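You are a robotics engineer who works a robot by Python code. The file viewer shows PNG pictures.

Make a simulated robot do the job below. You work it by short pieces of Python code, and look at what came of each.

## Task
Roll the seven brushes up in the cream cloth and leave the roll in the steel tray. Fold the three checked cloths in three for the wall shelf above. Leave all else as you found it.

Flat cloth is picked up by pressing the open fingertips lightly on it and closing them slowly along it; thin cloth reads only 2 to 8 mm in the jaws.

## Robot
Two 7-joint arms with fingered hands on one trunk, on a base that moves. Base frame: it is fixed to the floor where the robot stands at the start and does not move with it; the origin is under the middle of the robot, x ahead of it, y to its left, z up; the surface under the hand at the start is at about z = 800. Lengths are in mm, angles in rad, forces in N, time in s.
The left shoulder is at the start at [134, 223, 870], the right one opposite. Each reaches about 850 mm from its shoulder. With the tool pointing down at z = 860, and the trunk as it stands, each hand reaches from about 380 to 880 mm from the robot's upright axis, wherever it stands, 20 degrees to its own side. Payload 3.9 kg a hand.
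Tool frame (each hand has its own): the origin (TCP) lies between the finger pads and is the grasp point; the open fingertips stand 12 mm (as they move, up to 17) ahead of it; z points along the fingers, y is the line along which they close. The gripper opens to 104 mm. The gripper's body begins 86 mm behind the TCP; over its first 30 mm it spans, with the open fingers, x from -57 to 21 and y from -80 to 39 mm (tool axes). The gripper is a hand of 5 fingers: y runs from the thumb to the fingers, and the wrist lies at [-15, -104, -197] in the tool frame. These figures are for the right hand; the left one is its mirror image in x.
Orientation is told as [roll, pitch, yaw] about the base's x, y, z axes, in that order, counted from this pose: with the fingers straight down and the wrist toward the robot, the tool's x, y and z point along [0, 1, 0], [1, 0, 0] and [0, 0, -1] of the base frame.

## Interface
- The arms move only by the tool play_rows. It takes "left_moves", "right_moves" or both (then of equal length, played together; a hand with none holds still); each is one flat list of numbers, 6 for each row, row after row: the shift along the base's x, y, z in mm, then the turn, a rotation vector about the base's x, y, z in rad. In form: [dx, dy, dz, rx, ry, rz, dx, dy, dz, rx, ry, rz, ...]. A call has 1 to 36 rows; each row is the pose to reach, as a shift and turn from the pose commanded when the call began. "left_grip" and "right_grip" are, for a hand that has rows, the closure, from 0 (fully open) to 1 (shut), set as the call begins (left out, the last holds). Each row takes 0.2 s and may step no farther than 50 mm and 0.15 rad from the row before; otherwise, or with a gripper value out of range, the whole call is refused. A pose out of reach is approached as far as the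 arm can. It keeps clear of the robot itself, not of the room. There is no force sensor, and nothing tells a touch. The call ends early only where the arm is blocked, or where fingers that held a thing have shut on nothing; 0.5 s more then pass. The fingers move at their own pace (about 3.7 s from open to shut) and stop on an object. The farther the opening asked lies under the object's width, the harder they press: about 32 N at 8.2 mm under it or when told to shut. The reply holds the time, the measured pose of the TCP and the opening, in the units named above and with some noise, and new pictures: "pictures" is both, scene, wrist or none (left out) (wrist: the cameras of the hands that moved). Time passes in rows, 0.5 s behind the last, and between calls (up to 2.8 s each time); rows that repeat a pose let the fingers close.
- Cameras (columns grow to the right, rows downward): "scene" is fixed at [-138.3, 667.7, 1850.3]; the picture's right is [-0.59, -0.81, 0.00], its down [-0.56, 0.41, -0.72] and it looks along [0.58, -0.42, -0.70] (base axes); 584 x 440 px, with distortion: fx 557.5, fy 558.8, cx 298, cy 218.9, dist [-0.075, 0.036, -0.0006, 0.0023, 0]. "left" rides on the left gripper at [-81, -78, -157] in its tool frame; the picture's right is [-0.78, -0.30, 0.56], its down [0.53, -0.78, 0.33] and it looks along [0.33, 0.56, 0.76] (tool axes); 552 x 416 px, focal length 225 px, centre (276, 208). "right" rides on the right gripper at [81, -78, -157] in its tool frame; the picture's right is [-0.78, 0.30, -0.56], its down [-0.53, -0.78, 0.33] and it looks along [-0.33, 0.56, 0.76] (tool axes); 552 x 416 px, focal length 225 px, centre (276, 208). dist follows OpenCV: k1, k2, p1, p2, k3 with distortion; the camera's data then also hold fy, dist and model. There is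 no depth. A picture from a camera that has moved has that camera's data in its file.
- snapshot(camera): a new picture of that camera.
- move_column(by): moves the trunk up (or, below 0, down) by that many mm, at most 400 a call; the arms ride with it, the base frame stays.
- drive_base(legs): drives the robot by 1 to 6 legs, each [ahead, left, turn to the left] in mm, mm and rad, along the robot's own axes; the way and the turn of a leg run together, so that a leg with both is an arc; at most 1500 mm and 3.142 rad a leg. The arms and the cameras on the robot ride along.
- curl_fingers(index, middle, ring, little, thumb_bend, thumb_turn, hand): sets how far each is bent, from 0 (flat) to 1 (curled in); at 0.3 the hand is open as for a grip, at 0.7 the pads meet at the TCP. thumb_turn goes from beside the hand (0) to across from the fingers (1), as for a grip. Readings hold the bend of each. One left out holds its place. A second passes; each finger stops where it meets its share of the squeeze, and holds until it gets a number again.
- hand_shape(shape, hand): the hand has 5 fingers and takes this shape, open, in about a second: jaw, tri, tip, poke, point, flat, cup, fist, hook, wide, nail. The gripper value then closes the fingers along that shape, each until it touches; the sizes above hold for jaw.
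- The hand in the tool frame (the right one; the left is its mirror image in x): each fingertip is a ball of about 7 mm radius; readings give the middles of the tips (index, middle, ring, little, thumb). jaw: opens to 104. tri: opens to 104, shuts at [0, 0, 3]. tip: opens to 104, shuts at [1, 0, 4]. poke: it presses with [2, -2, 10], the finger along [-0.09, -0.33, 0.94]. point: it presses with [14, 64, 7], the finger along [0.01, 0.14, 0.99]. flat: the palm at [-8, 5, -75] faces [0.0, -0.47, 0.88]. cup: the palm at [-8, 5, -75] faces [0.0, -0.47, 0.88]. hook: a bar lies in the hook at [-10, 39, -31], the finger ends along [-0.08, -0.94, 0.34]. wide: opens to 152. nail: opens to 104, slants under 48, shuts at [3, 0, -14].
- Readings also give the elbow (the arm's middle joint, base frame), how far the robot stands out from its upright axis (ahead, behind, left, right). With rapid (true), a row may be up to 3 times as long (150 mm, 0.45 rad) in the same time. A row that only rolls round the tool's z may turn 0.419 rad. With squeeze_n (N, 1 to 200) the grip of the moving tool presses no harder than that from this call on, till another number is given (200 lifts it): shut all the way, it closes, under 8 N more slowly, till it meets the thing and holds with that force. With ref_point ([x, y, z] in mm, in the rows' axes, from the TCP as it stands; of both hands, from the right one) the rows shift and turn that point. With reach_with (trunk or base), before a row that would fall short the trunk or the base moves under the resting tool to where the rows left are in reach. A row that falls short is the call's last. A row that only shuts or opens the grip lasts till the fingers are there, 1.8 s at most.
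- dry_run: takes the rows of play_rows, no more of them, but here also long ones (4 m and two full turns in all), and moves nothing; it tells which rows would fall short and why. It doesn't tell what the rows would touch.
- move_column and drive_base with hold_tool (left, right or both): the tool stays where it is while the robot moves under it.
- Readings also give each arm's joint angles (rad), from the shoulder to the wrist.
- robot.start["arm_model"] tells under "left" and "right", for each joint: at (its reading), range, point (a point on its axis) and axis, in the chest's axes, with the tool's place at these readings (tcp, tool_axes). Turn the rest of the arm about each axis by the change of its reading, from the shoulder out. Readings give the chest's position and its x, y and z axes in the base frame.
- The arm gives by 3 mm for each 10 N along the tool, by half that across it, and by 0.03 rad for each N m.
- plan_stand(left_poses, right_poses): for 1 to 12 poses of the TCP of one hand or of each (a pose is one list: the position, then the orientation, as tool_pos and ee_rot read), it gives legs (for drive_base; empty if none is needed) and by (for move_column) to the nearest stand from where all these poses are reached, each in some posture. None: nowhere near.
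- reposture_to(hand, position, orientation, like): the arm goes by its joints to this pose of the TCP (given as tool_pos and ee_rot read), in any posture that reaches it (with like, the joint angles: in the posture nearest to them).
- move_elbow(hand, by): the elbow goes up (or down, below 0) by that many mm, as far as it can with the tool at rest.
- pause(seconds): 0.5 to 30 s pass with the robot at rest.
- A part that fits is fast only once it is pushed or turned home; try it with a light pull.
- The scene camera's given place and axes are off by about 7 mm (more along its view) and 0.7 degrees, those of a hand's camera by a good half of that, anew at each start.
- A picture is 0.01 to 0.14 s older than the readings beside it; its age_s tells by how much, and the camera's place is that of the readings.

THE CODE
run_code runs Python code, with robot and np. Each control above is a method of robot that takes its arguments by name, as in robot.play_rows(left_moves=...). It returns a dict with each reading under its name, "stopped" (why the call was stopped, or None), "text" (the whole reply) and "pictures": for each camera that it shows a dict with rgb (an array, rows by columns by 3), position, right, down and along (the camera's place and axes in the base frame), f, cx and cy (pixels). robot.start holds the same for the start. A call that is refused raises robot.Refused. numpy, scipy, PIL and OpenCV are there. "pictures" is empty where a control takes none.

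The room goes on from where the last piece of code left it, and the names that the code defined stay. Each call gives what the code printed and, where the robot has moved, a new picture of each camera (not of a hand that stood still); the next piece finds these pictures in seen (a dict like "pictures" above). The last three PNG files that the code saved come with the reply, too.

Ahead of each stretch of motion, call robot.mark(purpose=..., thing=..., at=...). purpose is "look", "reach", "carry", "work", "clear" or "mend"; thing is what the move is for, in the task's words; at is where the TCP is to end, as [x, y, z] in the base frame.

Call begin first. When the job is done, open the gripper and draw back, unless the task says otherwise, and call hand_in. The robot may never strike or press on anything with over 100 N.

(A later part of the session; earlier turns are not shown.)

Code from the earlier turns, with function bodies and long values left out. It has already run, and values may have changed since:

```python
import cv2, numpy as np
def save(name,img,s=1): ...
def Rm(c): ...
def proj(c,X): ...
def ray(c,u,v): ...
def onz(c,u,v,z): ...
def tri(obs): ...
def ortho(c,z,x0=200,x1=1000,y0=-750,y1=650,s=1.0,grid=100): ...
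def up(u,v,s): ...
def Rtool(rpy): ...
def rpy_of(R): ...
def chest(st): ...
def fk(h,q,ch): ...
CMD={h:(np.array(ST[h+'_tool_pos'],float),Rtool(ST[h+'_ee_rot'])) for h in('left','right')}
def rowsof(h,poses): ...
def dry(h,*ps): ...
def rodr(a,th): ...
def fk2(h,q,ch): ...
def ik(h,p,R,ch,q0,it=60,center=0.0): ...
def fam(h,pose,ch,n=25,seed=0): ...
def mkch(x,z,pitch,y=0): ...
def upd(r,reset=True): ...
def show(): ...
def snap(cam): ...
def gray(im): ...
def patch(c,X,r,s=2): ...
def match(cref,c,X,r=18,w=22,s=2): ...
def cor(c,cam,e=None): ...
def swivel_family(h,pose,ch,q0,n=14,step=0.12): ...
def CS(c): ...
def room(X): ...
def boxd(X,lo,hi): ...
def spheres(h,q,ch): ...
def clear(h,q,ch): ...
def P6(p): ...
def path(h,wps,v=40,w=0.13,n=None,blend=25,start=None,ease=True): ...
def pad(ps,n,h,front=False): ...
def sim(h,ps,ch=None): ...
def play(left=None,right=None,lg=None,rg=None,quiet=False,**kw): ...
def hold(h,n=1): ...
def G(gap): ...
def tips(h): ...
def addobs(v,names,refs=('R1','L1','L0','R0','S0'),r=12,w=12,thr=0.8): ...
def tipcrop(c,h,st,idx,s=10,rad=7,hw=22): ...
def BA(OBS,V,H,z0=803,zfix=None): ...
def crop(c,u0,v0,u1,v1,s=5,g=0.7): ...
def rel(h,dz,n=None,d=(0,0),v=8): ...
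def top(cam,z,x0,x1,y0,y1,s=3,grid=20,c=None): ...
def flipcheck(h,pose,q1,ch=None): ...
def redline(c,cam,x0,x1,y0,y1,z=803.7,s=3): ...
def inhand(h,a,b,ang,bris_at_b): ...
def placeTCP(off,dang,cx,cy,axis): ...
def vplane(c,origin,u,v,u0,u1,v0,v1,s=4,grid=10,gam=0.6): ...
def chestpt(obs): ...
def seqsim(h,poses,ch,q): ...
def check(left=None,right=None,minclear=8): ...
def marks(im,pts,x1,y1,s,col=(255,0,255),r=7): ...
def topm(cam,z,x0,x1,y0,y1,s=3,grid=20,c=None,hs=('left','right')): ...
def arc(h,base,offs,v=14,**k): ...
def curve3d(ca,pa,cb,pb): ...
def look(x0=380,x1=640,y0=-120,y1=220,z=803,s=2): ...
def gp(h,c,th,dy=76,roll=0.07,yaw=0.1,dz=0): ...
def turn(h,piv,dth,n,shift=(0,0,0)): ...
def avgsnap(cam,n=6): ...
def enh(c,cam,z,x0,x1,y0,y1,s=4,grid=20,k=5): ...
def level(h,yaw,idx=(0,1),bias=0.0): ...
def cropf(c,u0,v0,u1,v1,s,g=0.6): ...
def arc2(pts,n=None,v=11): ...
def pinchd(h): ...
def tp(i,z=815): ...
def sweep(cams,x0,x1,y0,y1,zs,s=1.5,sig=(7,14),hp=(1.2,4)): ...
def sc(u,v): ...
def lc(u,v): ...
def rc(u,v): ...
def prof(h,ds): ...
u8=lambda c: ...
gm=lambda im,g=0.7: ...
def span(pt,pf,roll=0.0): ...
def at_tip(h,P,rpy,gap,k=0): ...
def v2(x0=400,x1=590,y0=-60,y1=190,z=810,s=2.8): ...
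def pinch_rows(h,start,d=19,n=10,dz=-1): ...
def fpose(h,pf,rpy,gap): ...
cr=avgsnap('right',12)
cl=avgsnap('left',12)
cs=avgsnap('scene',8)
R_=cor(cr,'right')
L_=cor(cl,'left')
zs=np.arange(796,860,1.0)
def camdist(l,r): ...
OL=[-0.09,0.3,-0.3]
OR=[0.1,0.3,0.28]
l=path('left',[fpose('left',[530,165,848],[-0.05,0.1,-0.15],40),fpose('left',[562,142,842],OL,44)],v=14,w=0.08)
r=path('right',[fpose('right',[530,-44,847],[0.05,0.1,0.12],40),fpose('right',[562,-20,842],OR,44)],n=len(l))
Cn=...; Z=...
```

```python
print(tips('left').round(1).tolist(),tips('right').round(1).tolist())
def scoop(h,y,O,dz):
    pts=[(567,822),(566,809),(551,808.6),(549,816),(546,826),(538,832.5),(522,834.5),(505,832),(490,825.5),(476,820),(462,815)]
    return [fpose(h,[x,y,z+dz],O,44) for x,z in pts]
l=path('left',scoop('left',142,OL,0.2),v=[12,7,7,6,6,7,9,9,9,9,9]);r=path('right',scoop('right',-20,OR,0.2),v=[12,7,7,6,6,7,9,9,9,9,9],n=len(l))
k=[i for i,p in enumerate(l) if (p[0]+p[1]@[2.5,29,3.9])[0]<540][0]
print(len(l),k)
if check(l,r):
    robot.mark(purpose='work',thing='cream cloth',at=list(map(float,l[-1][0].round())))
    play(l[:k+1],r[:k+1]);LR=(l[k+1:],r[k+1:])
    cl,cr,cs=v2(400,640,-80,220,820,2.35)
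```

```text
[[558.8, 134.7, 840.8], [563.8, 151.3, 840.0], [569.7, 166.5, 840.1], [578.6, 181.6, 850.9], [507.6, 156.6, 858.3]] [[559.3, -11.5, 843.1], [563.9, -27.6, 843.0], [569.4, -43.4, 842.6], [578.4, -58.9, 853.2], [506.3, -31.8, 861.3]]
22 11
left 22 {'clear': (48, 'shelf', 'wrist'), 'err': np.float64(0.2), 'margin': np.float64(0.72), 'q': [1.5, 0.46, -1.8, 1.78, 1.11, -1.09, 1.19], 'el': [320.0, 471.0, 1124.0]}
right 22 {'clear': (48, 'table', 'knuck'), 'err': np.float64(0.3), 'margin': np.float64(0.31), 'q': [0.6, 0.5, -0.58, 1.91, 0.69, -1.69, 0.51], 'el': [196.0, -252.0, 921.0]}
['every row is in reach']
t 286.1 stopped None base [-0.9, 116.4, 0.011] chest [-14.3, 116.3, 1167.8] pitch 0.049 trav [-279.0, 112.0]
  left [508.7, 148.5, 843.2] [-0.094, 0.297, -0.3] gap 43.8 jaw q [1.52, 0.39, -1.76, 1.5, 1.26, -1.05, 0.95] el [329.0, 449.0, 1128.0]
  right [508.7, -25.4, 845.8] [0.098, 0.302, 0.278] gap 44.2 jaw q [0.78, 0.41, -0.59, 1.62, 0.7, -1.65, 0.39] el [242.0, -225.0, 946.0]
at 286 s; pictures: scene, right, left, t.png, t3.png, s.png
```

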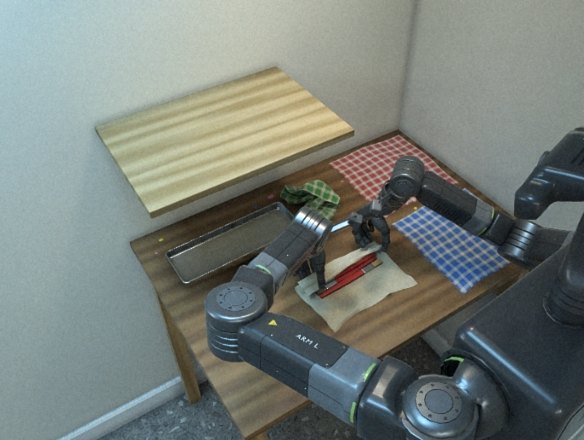

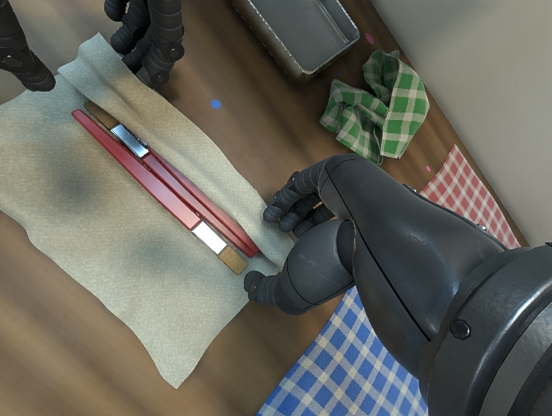

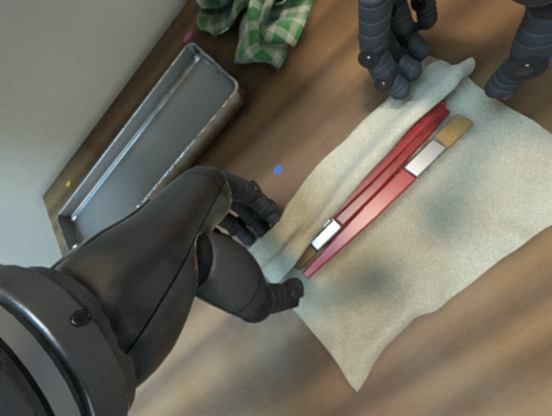

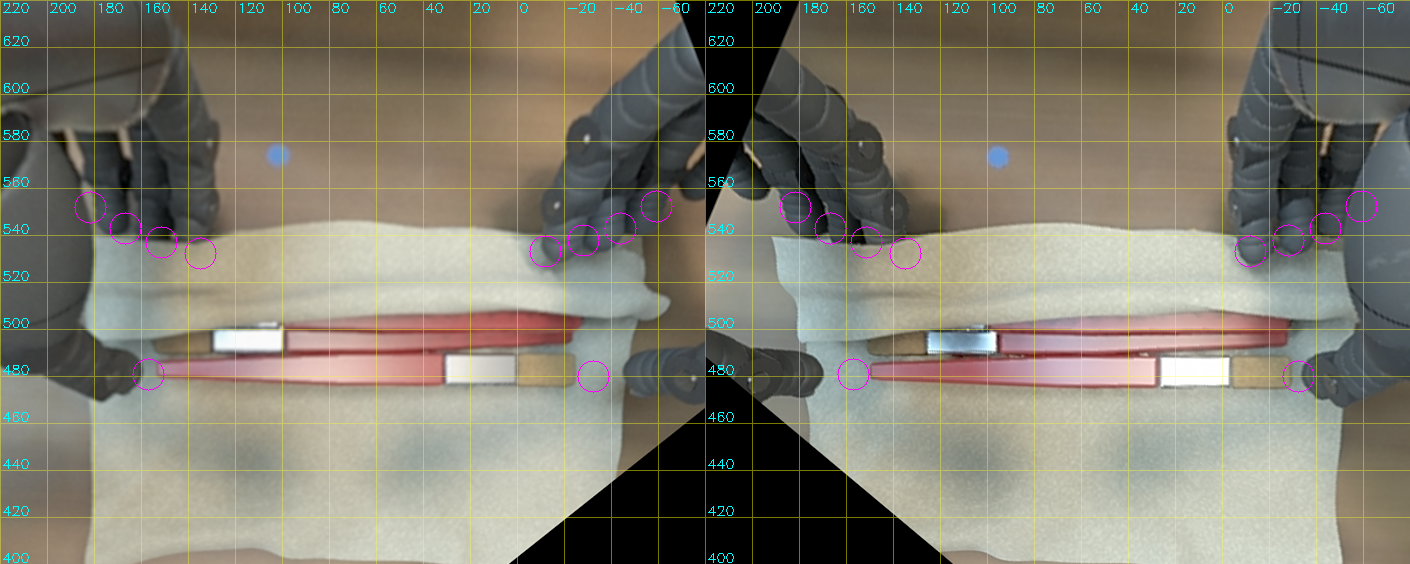

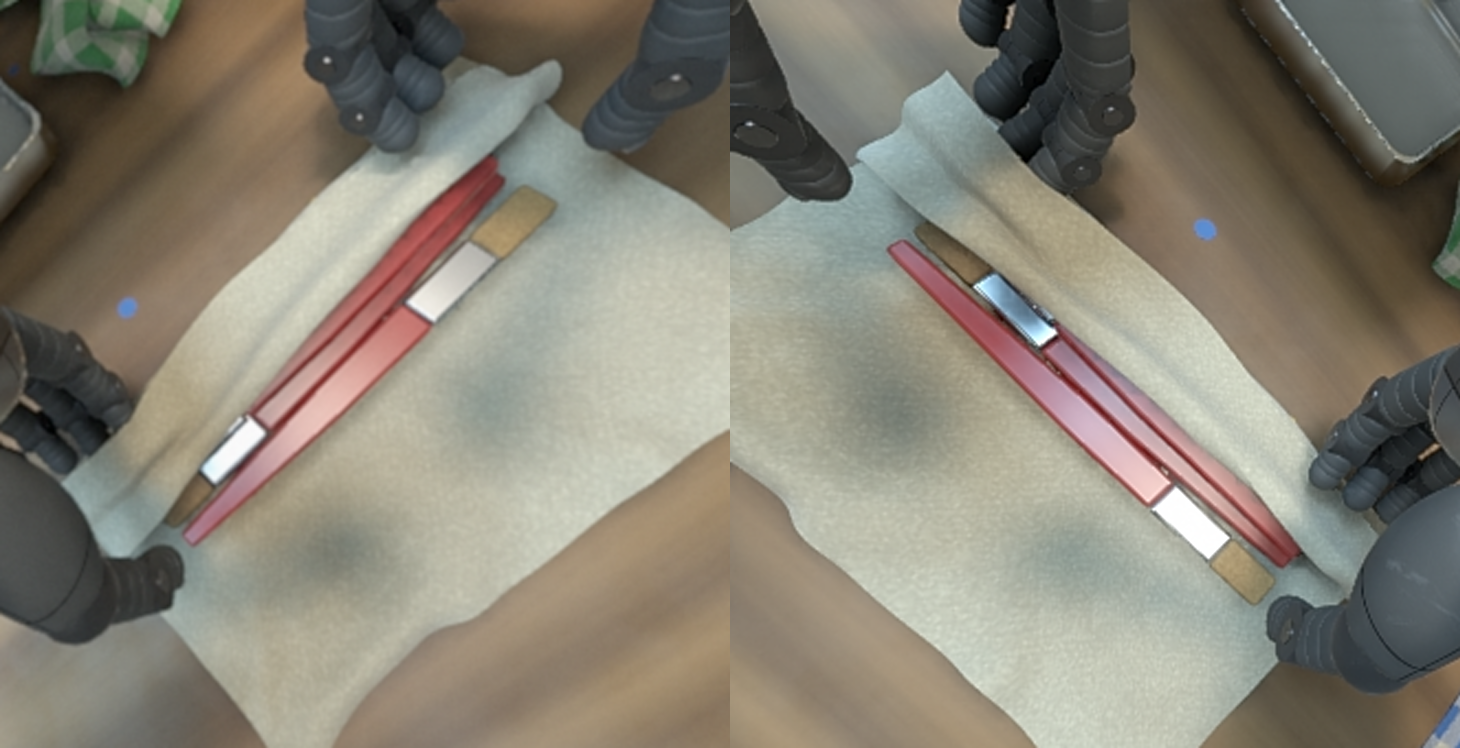

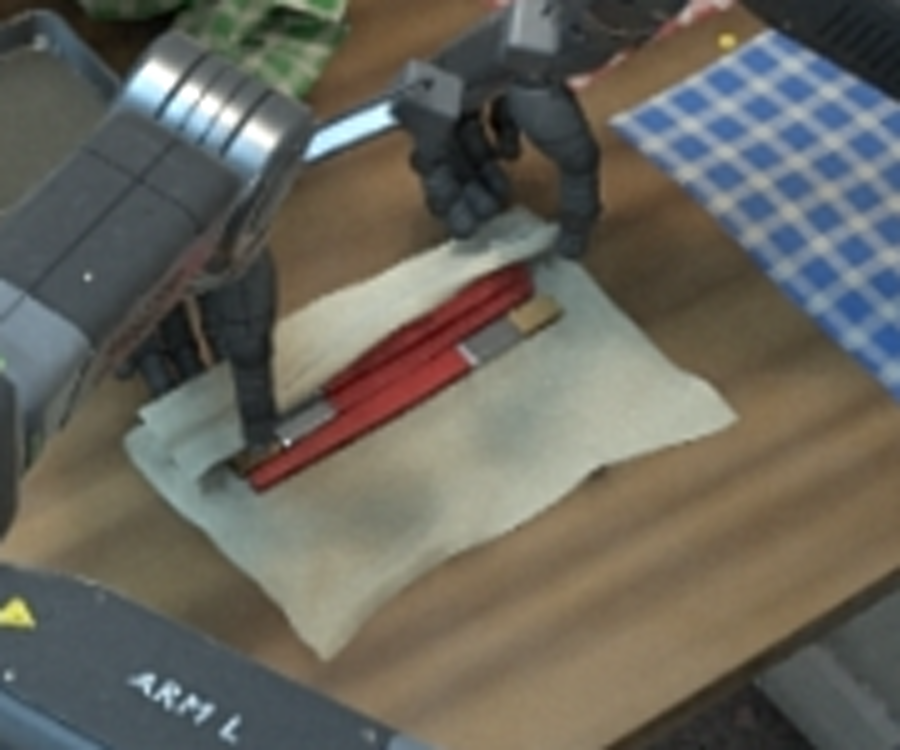

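```python
r=path('right',[fpose('right',[x,-20,z],OR,44) for x,z in [(553,830),(560,815),(557,808.6),(545,808.4),(544,816),(542,826),(534,832)]],v=[12,12,7,7,6,6,7])
l=path('left',[fpose('left',[528,142,838],OL,44)],n=4);l=pad(l,len(r),'left')
if check(l,r):
    robot.mark(purpose='work',thing='cream cloth',at=list(map(float,r[-1][0].round())))
    play(l,r)
    cl,cr,cs=v2(400,640,-80,220,820,2.35)
```

```text
left 12 {'clear': (72, 'shelf', 'wrist'), 'err': np.float64(0.1), 'margin': np.float64(0.79), 'q': [1.54, 0.4, -1.75, 1.53, 1.27, -1.07, 0.96], 'el': [329.0, 451.0, 1134.0]}
right 12 {'clear': (48, 'table', 'knuck'), 'err': np.float64(0.3), 'margin': np.float64(0.35), 'q': [0.78, 0.41, -0.59, 1.63, 0.71, -1.66, 0.39], 'el': [244.0, -226.0, 946.0]}
['every row is in reach']
t 289.1 stopped None base [-0.9, 116.4, 0.011] chest [-14.2, 116.3, 1167.8] pitch 0.049 trav [-279.0, 112.0]
  left [501.4, 148.5, 847.8] [-0.094, 0.299, -0.3] gap 43.8 jaw q [1.53, 0.4, -1.76, 1.53, 1.26, -1.06, 0.97] el [328.0, 453.0, 1131.0]
  right [507.8, -25.4, 845.0] [0.098, 0.302, 0.278] gap 44.2 jaw q [0.77, 0.41, -0.59, 1.63, 0.7, -1.65, 0.39] el [241.0, -225.0, 945.0]
at 289 s; pictures: scene, left, t.png, t3.png, s.png
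```

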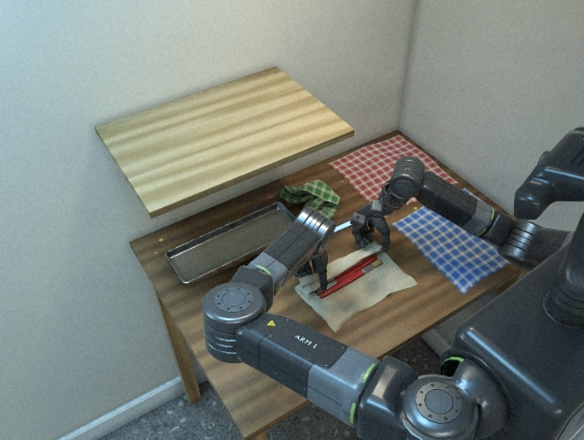

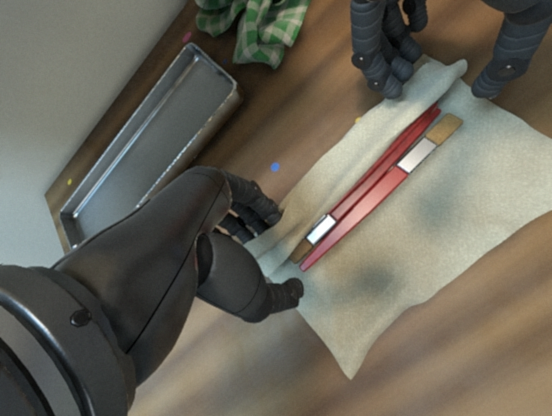

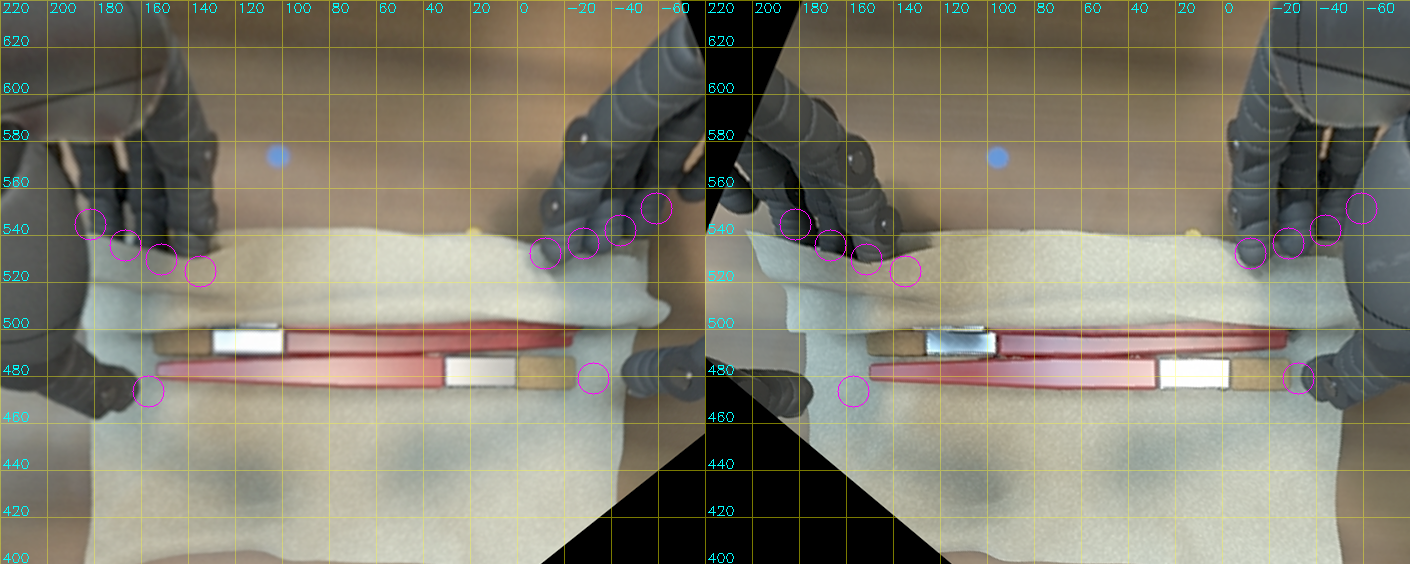

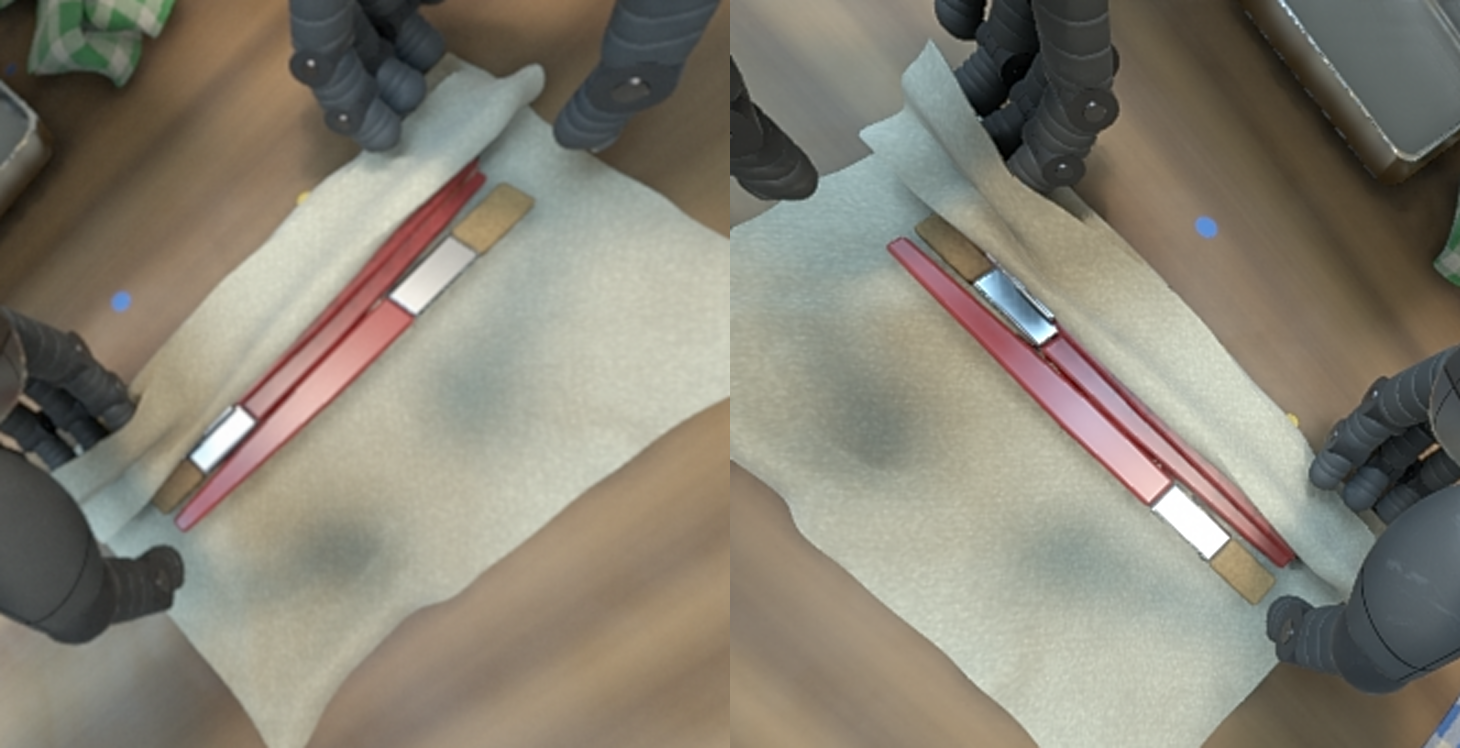

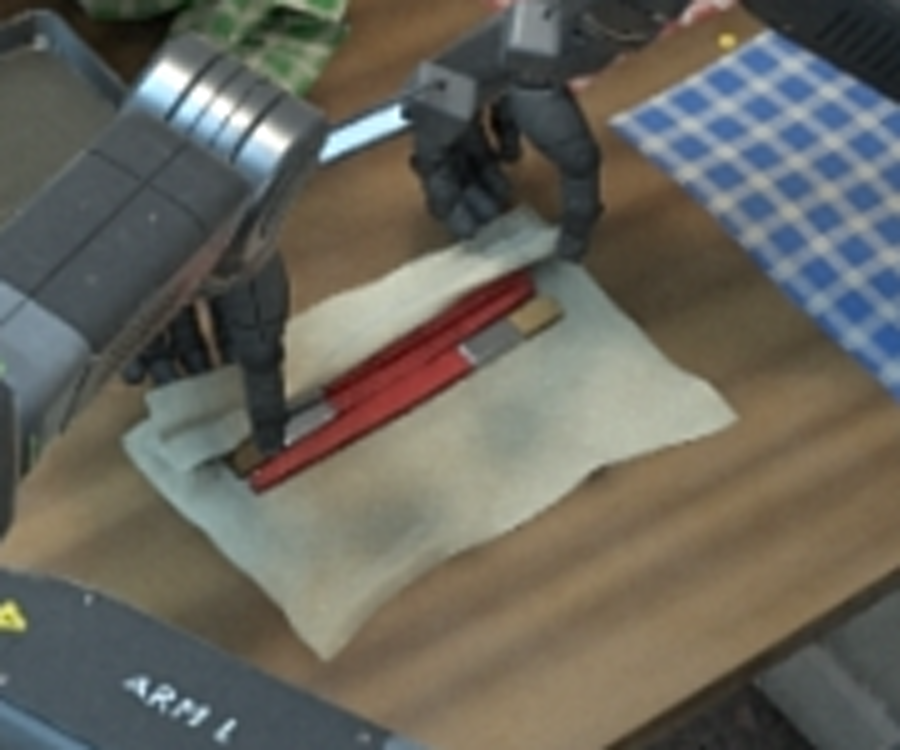

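```python
l=path('left',[fpose('left',[x,142,z],OL,44) for x,z in [(518,836),(504,832),(489,826),(474,821),(458,816)]],v=8)
r=path('right',[fpose('right',[x,-20,z],OR,44) for x,z in [(532,826.5),(518,828),(504,827),(489,823),(474,820),(458,815)]],v=8,n=len(l))
if check(l,r):
    robot.mark(purpose='work',thing='cream cloth',at=list(map(float,l[-1][0].round())))
    play(l,r)
    cl,cr,cs=v2(360,600,-80,220,815,2.35)
```

```text
left 11 {'clear': (55, 'table', 'knuck'), 'err': np.float64(0.1), 'margin': np.float64(0.71), 'q': [1.51, 0.47, -1.8, 1.8, 1.11, -1.1, 1.2], 'el': [319.0, 473.0, 1124.0]}
right 11 {'clear': (54, 'table', 'knuck'), 'err': np.float64(0.1), 'margin': np.float64(0.31), 'q': [0.59, 0.5, -0.57, 1.93, 0.69, -1.7, 0.51], 'el': [194.0, -253.0, 919.0]}
['every row is in reach']
t 291.8 stopped None base [-0.9, 116.4, 0.011] chest [-14.9, 116.3, 1168.1] pitch 0.049 trav [-279.0, 112.0]
  left [431.1, 148.5, 825.8] [-0.094, 0.299, -0.3] gap 43.8 jaw q [1.5, 0.47, -1.81, 1.8, 1.09, -1.08, 1.21] el [318.0, 474.0, 1122.0]
  right [431.4, -25.2, 827.4] [0.098, 0.302, 0.278] gap 44.2 jaw q [0.58, 0.5, -0.58, 1.92, 0.68, -1.69, 0.51] el [191.0, -252.0, 919.0]
at 292 s; pictures: scene, right, left, t.png, t3.png, s.png
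```

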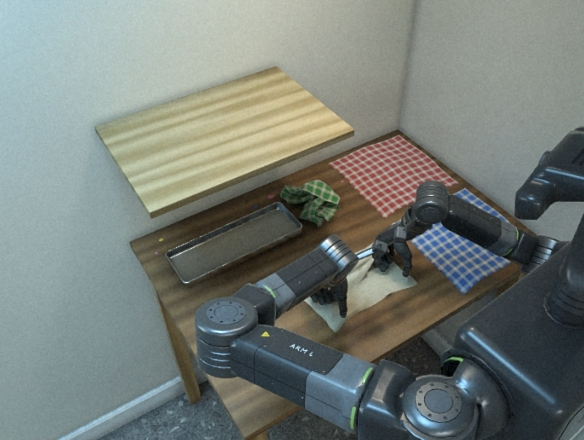

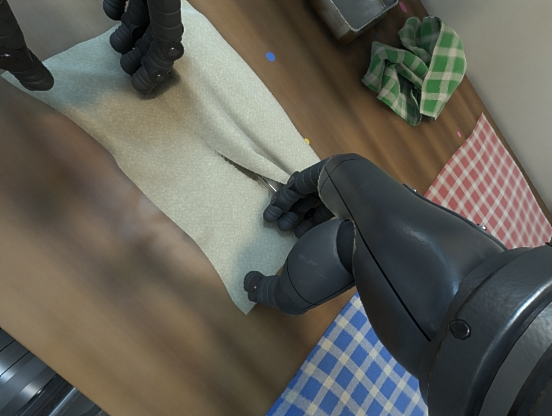

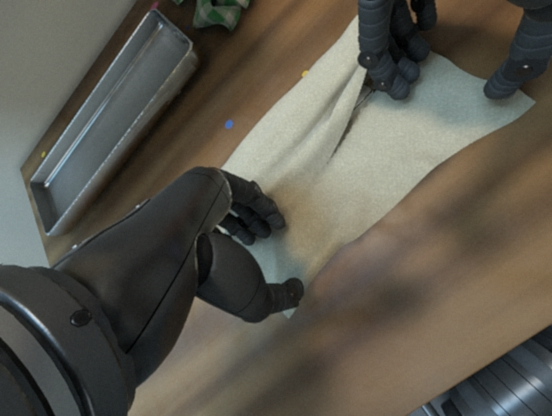

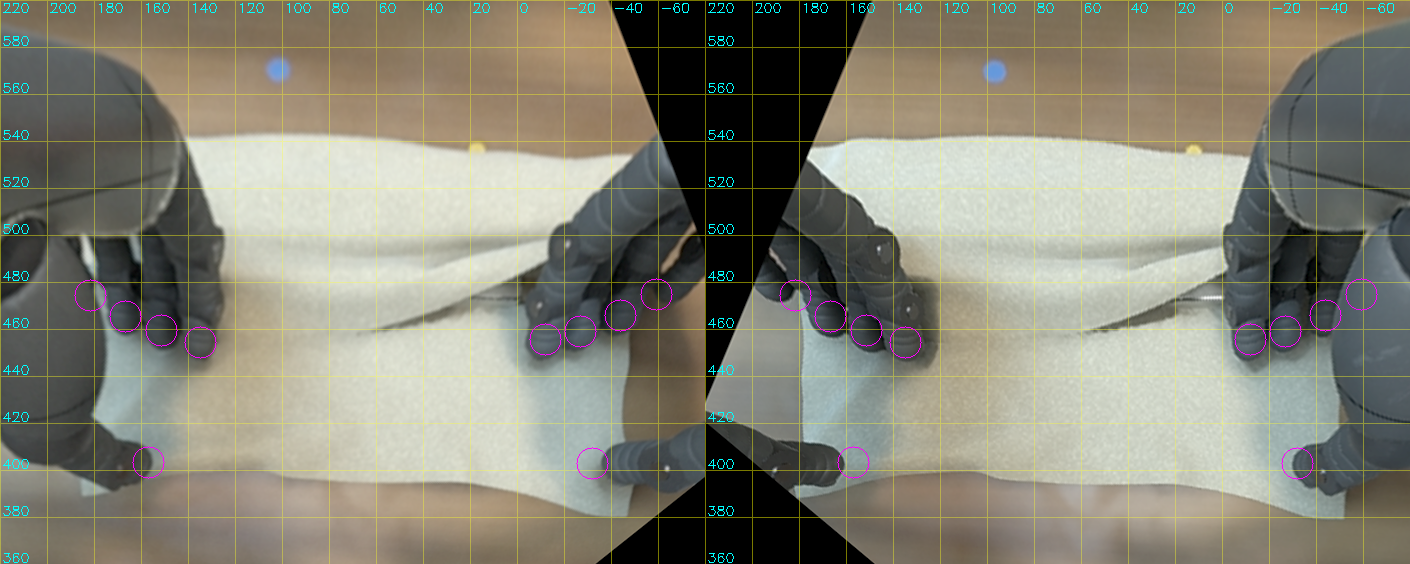

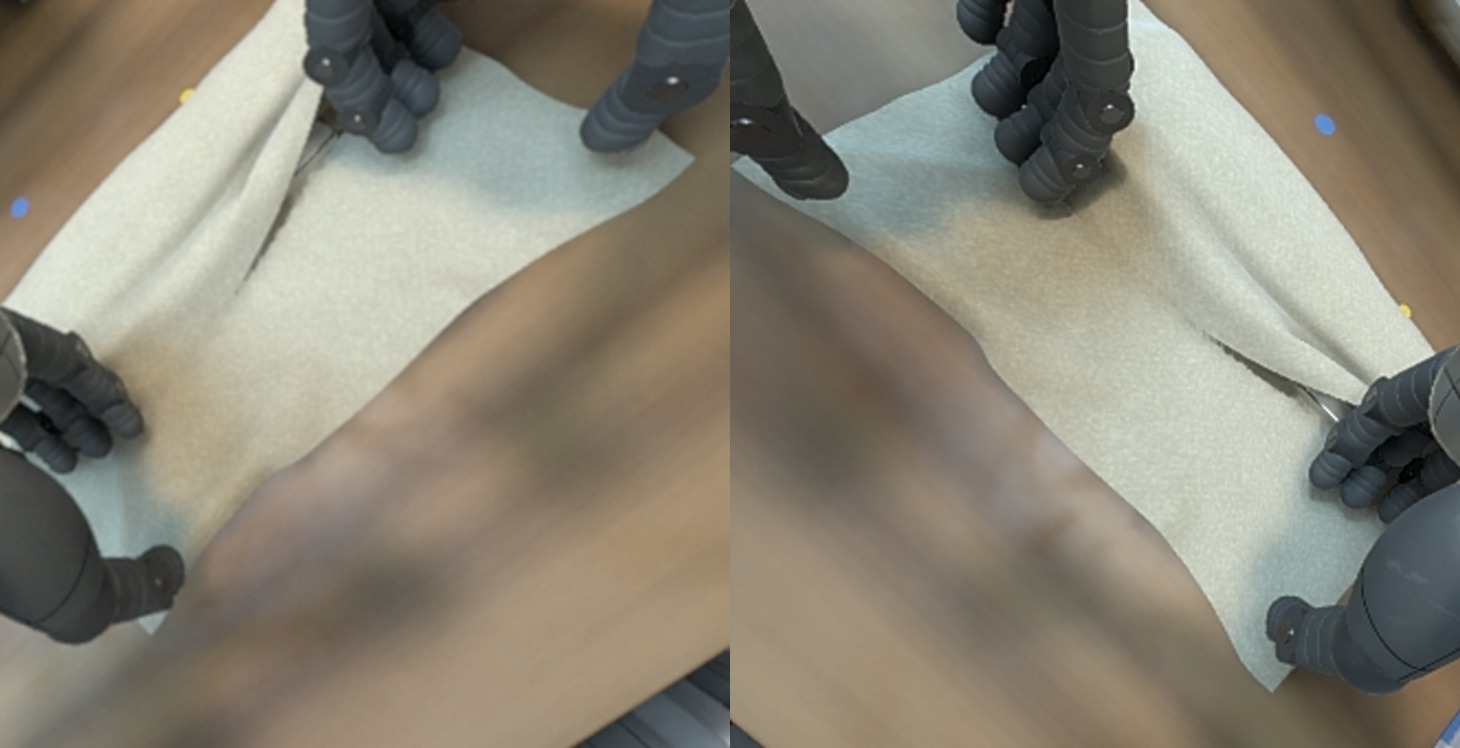

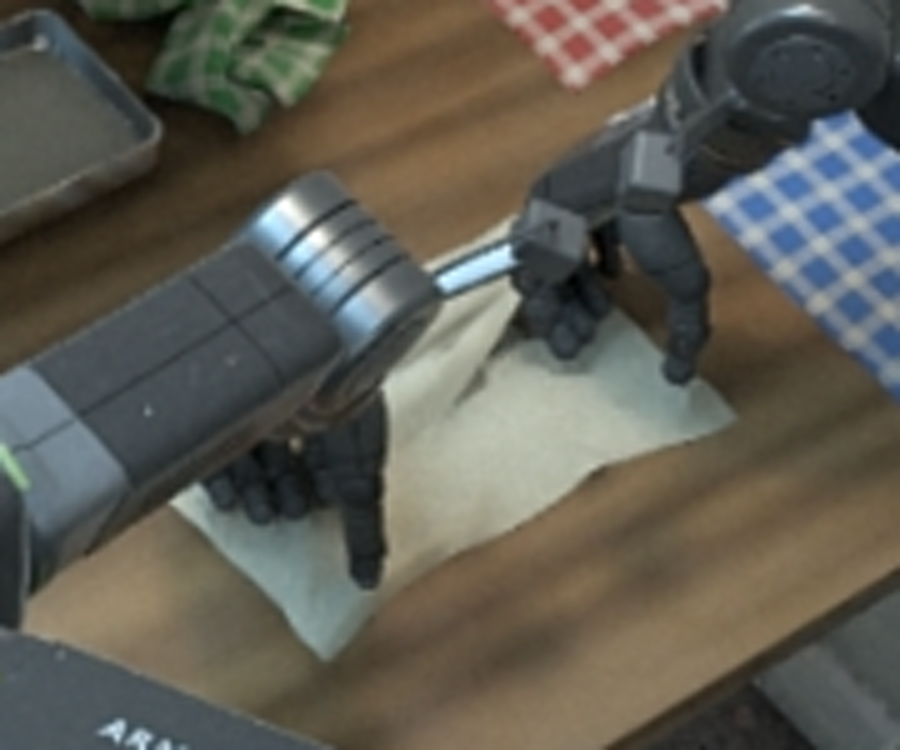

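```python
OL=[-0.03,-0.055,-0.03];OR=[0.03,-0.055,0.03]
l=path('left',[[430,152,838,-0.07,0.22,-0.25],[419,171,832]+OL],v=12,w=0.11);r=path('right',[[428,-28,839,0.07,0.22,0.22],[412,-33,832]+OR],n=len(l))
print(camdist(l,r))
if camdist(l,r)>38 and check(l,r):
    robot.mark(purpose='reach',thing='cream cloth',at=[419,171,832])
    play(l,r,lg=G(37),rg=G(38))
    cl,cr,cs=v2(350,590,-80,220,803,2.35)
```

```text
57.187897538993155
left 6 {'clear': (62, 'table', 'knuck'), 'err': np.float64(0.0), 'margin': np.float64(0.41), 'q': [1.44, 0.51, -1.88, 2.11, 0.51, -1.38, 1.79], 'el': [309.0, 487.0, 1106.0]}
right 6 {'clear': (61, 'table', 'knuck'), 'err': np.float64(0.0), 'margin': np.float64(0.26), 'q': [0.34, 0.57, -0.61, 2.25, 0.21, -1.56, 0.8], 'el': [126.0, -274.0, 897.0]}
['every row is in reach']
t 294.1 stopped None base [-0.9, 116.4, 0.011] chest [-16.0, 116.3, 1169.3] pitch 0.047 trav [-279.0, 112.0]
  left [418.3, 171.3, 830.2] [-0.033, -0.054, -0.028] gap 37.8 jaw q [1.42, 0.51, -1.88, 2.1, 0.49, -1.38, 1.8] el [307.0, 487.0, 1101.0]
  right [412.6, -32.7, 831.6] [0.033, -0.054, 0.033] gap 36.5 jaw q [0.33, 0.57, -0.61, 2.24, 0.2, -1.53, 0.8] el [122.0, -273.0, 898.0]
at 294 s; pictures: scene, right, left, t.png, t3.png, s.png
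```

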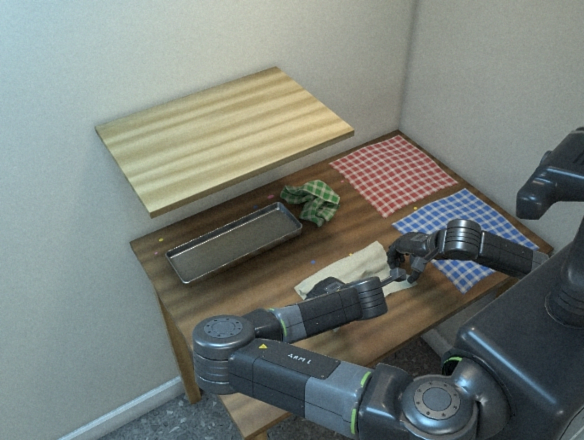

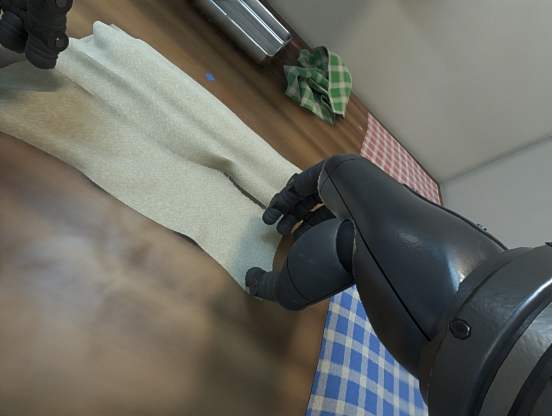

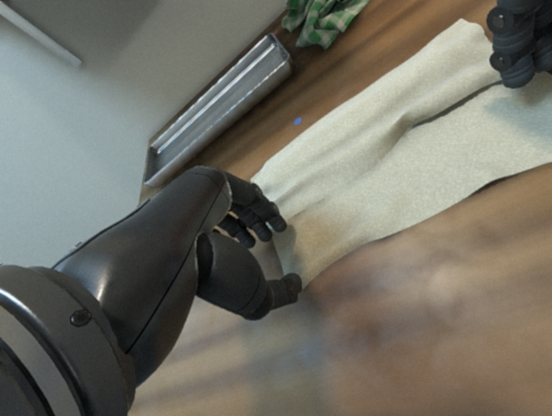

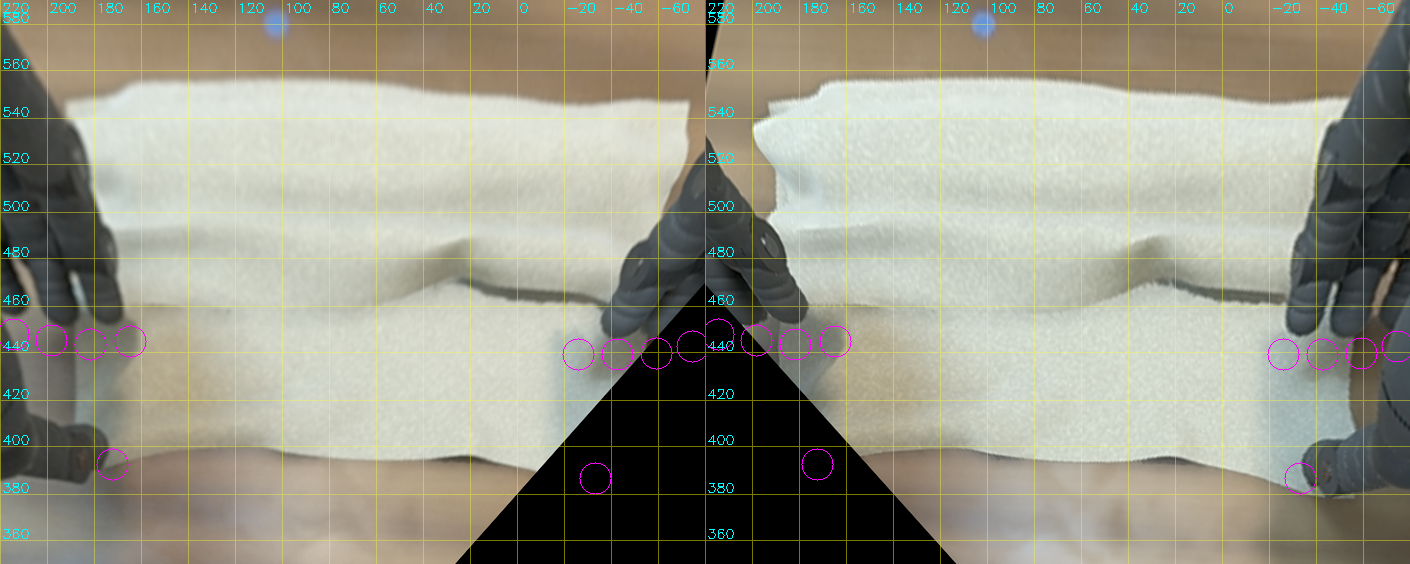

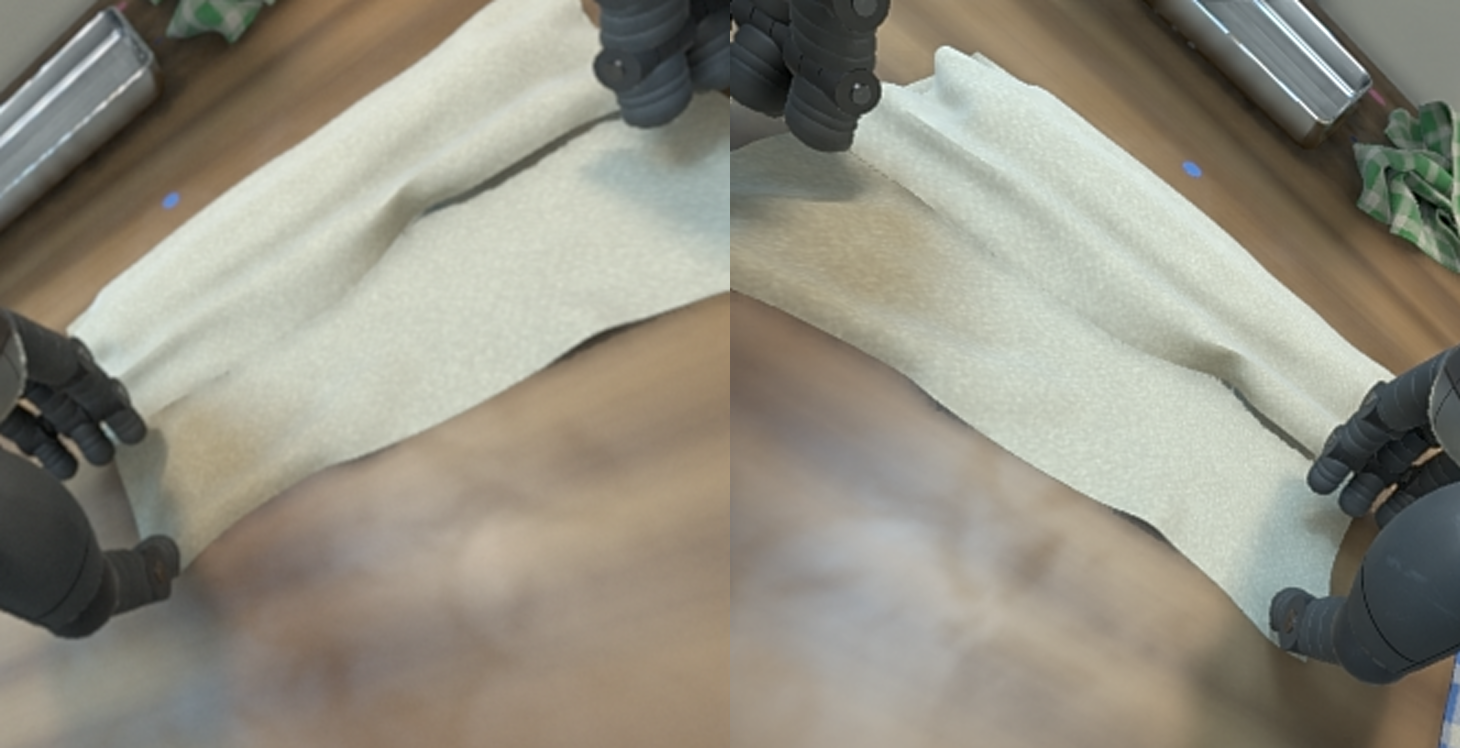

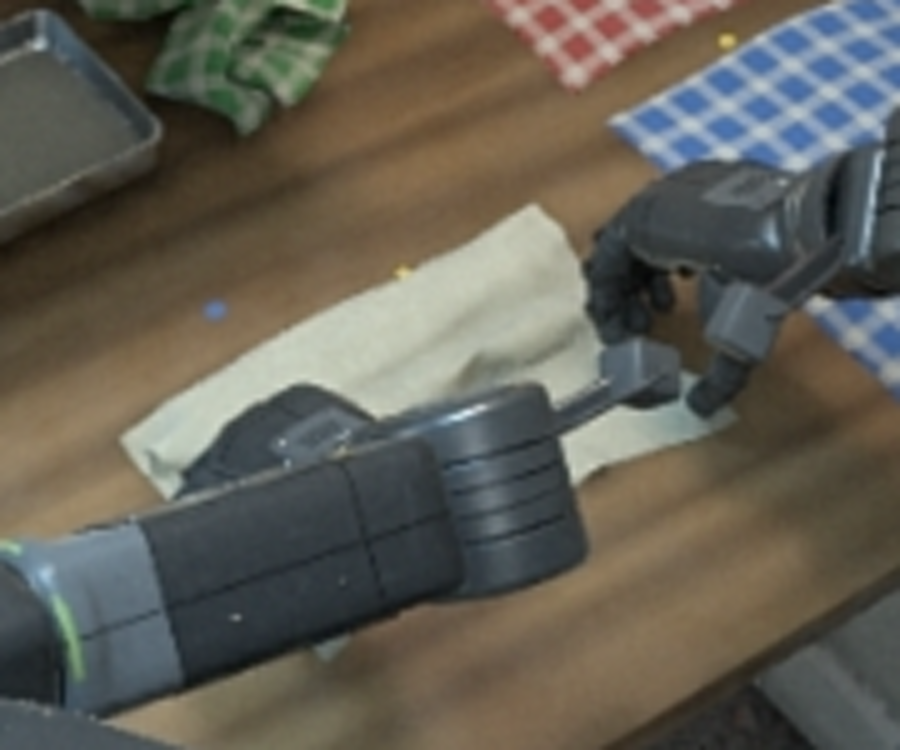

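```python
OL=[-0.02,-0.06,-0.03];OR=[0.02,-0.06,0.03]
l=path('left',[[421,171,819]+OL,[421,171,810.5]+OL],v=[8,4]);r=path('right',[[414,-34,819]+OR,[414,-34,810.5]+OR],v=[8,4],n=len(l))
if check(l,r):
    play(l,r,quiet=True);print(tips('left').round(1).tolist(),tips('right').round(1).tolist())
    robot.mark(purpose='work',thing='cream cloth',at=[438,171,810])
    play(pinch_rows('left',CMD['left'],-17,dz=-0.5),pinch_rows('right',CMD['right'],-17,dz=-0.5),lg=1,rg=1,squeeze_n=6)
    print(pinchd('left'),pinchd('right'))
    cl,cr,cs=v2(350,590,-80,220,806,2.35)
```

```text
left 5 {'clear': (46, 'table', 'knuck'), 'err': np.float64(0.2), 'margin': np.float64(0.42), 'q': [1.4, 0.5, -1.91, 2.06, 0.46, -1.36, 1.8], 'el': [307.0, 482.0, 1093.0]}
right 5 {'clear': (46, 'table', 'knuck'), 'err': np.float64(0.2), 'margin': np.float64(0.28), 'q': [0.3, 0.57, -0.63, 2.2, 0.16, -1.48, 0.8], 'el': [115.0, -273.0, 895.0]}
['every row is in reach']
[[446.1, 164.0, 811.3], [445.1, 181.0, 811.2], [446.6, 197.5, 814.4], [449.3, 213.8, 825.2], [394.6, 172.3, 808.9]] [[440.1, -28.0, 810.7], [440.0, -44.4, 810.3], [440.5, -61.1, 813.3], [443.6, -76.4, 826.8], [387.2, -35.3, 808.7]]
t 298.1 stopped None base [-0.9, 116.4, 0.011] chest [-17.8, 116.2, 1168.2] pitch 0.046 trav [-279.0, 112.0]
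  left [435.7, 169.6, 813.3] [-0.024, -0.061, -0.035] gap 0.0 jaw q [1.41, 0.49, -1.9, 2.01, 0.48, -1.32, 1.77] el [309.0, 481.0, 1094.0]
  right [429.7, -33.6, 813.5] [0.021, -0.059, 0.035] gap 0.0 jaw q [0.35, 0.56, -0.63, 2.15, 0.19, -1.46, 0.79] el [127.0, -270.0, 897.0]
[10.6 10.9] [12.7 14.8]
at 298 s; pictures: scene, right, left, t.png, t3.png, s.png
```

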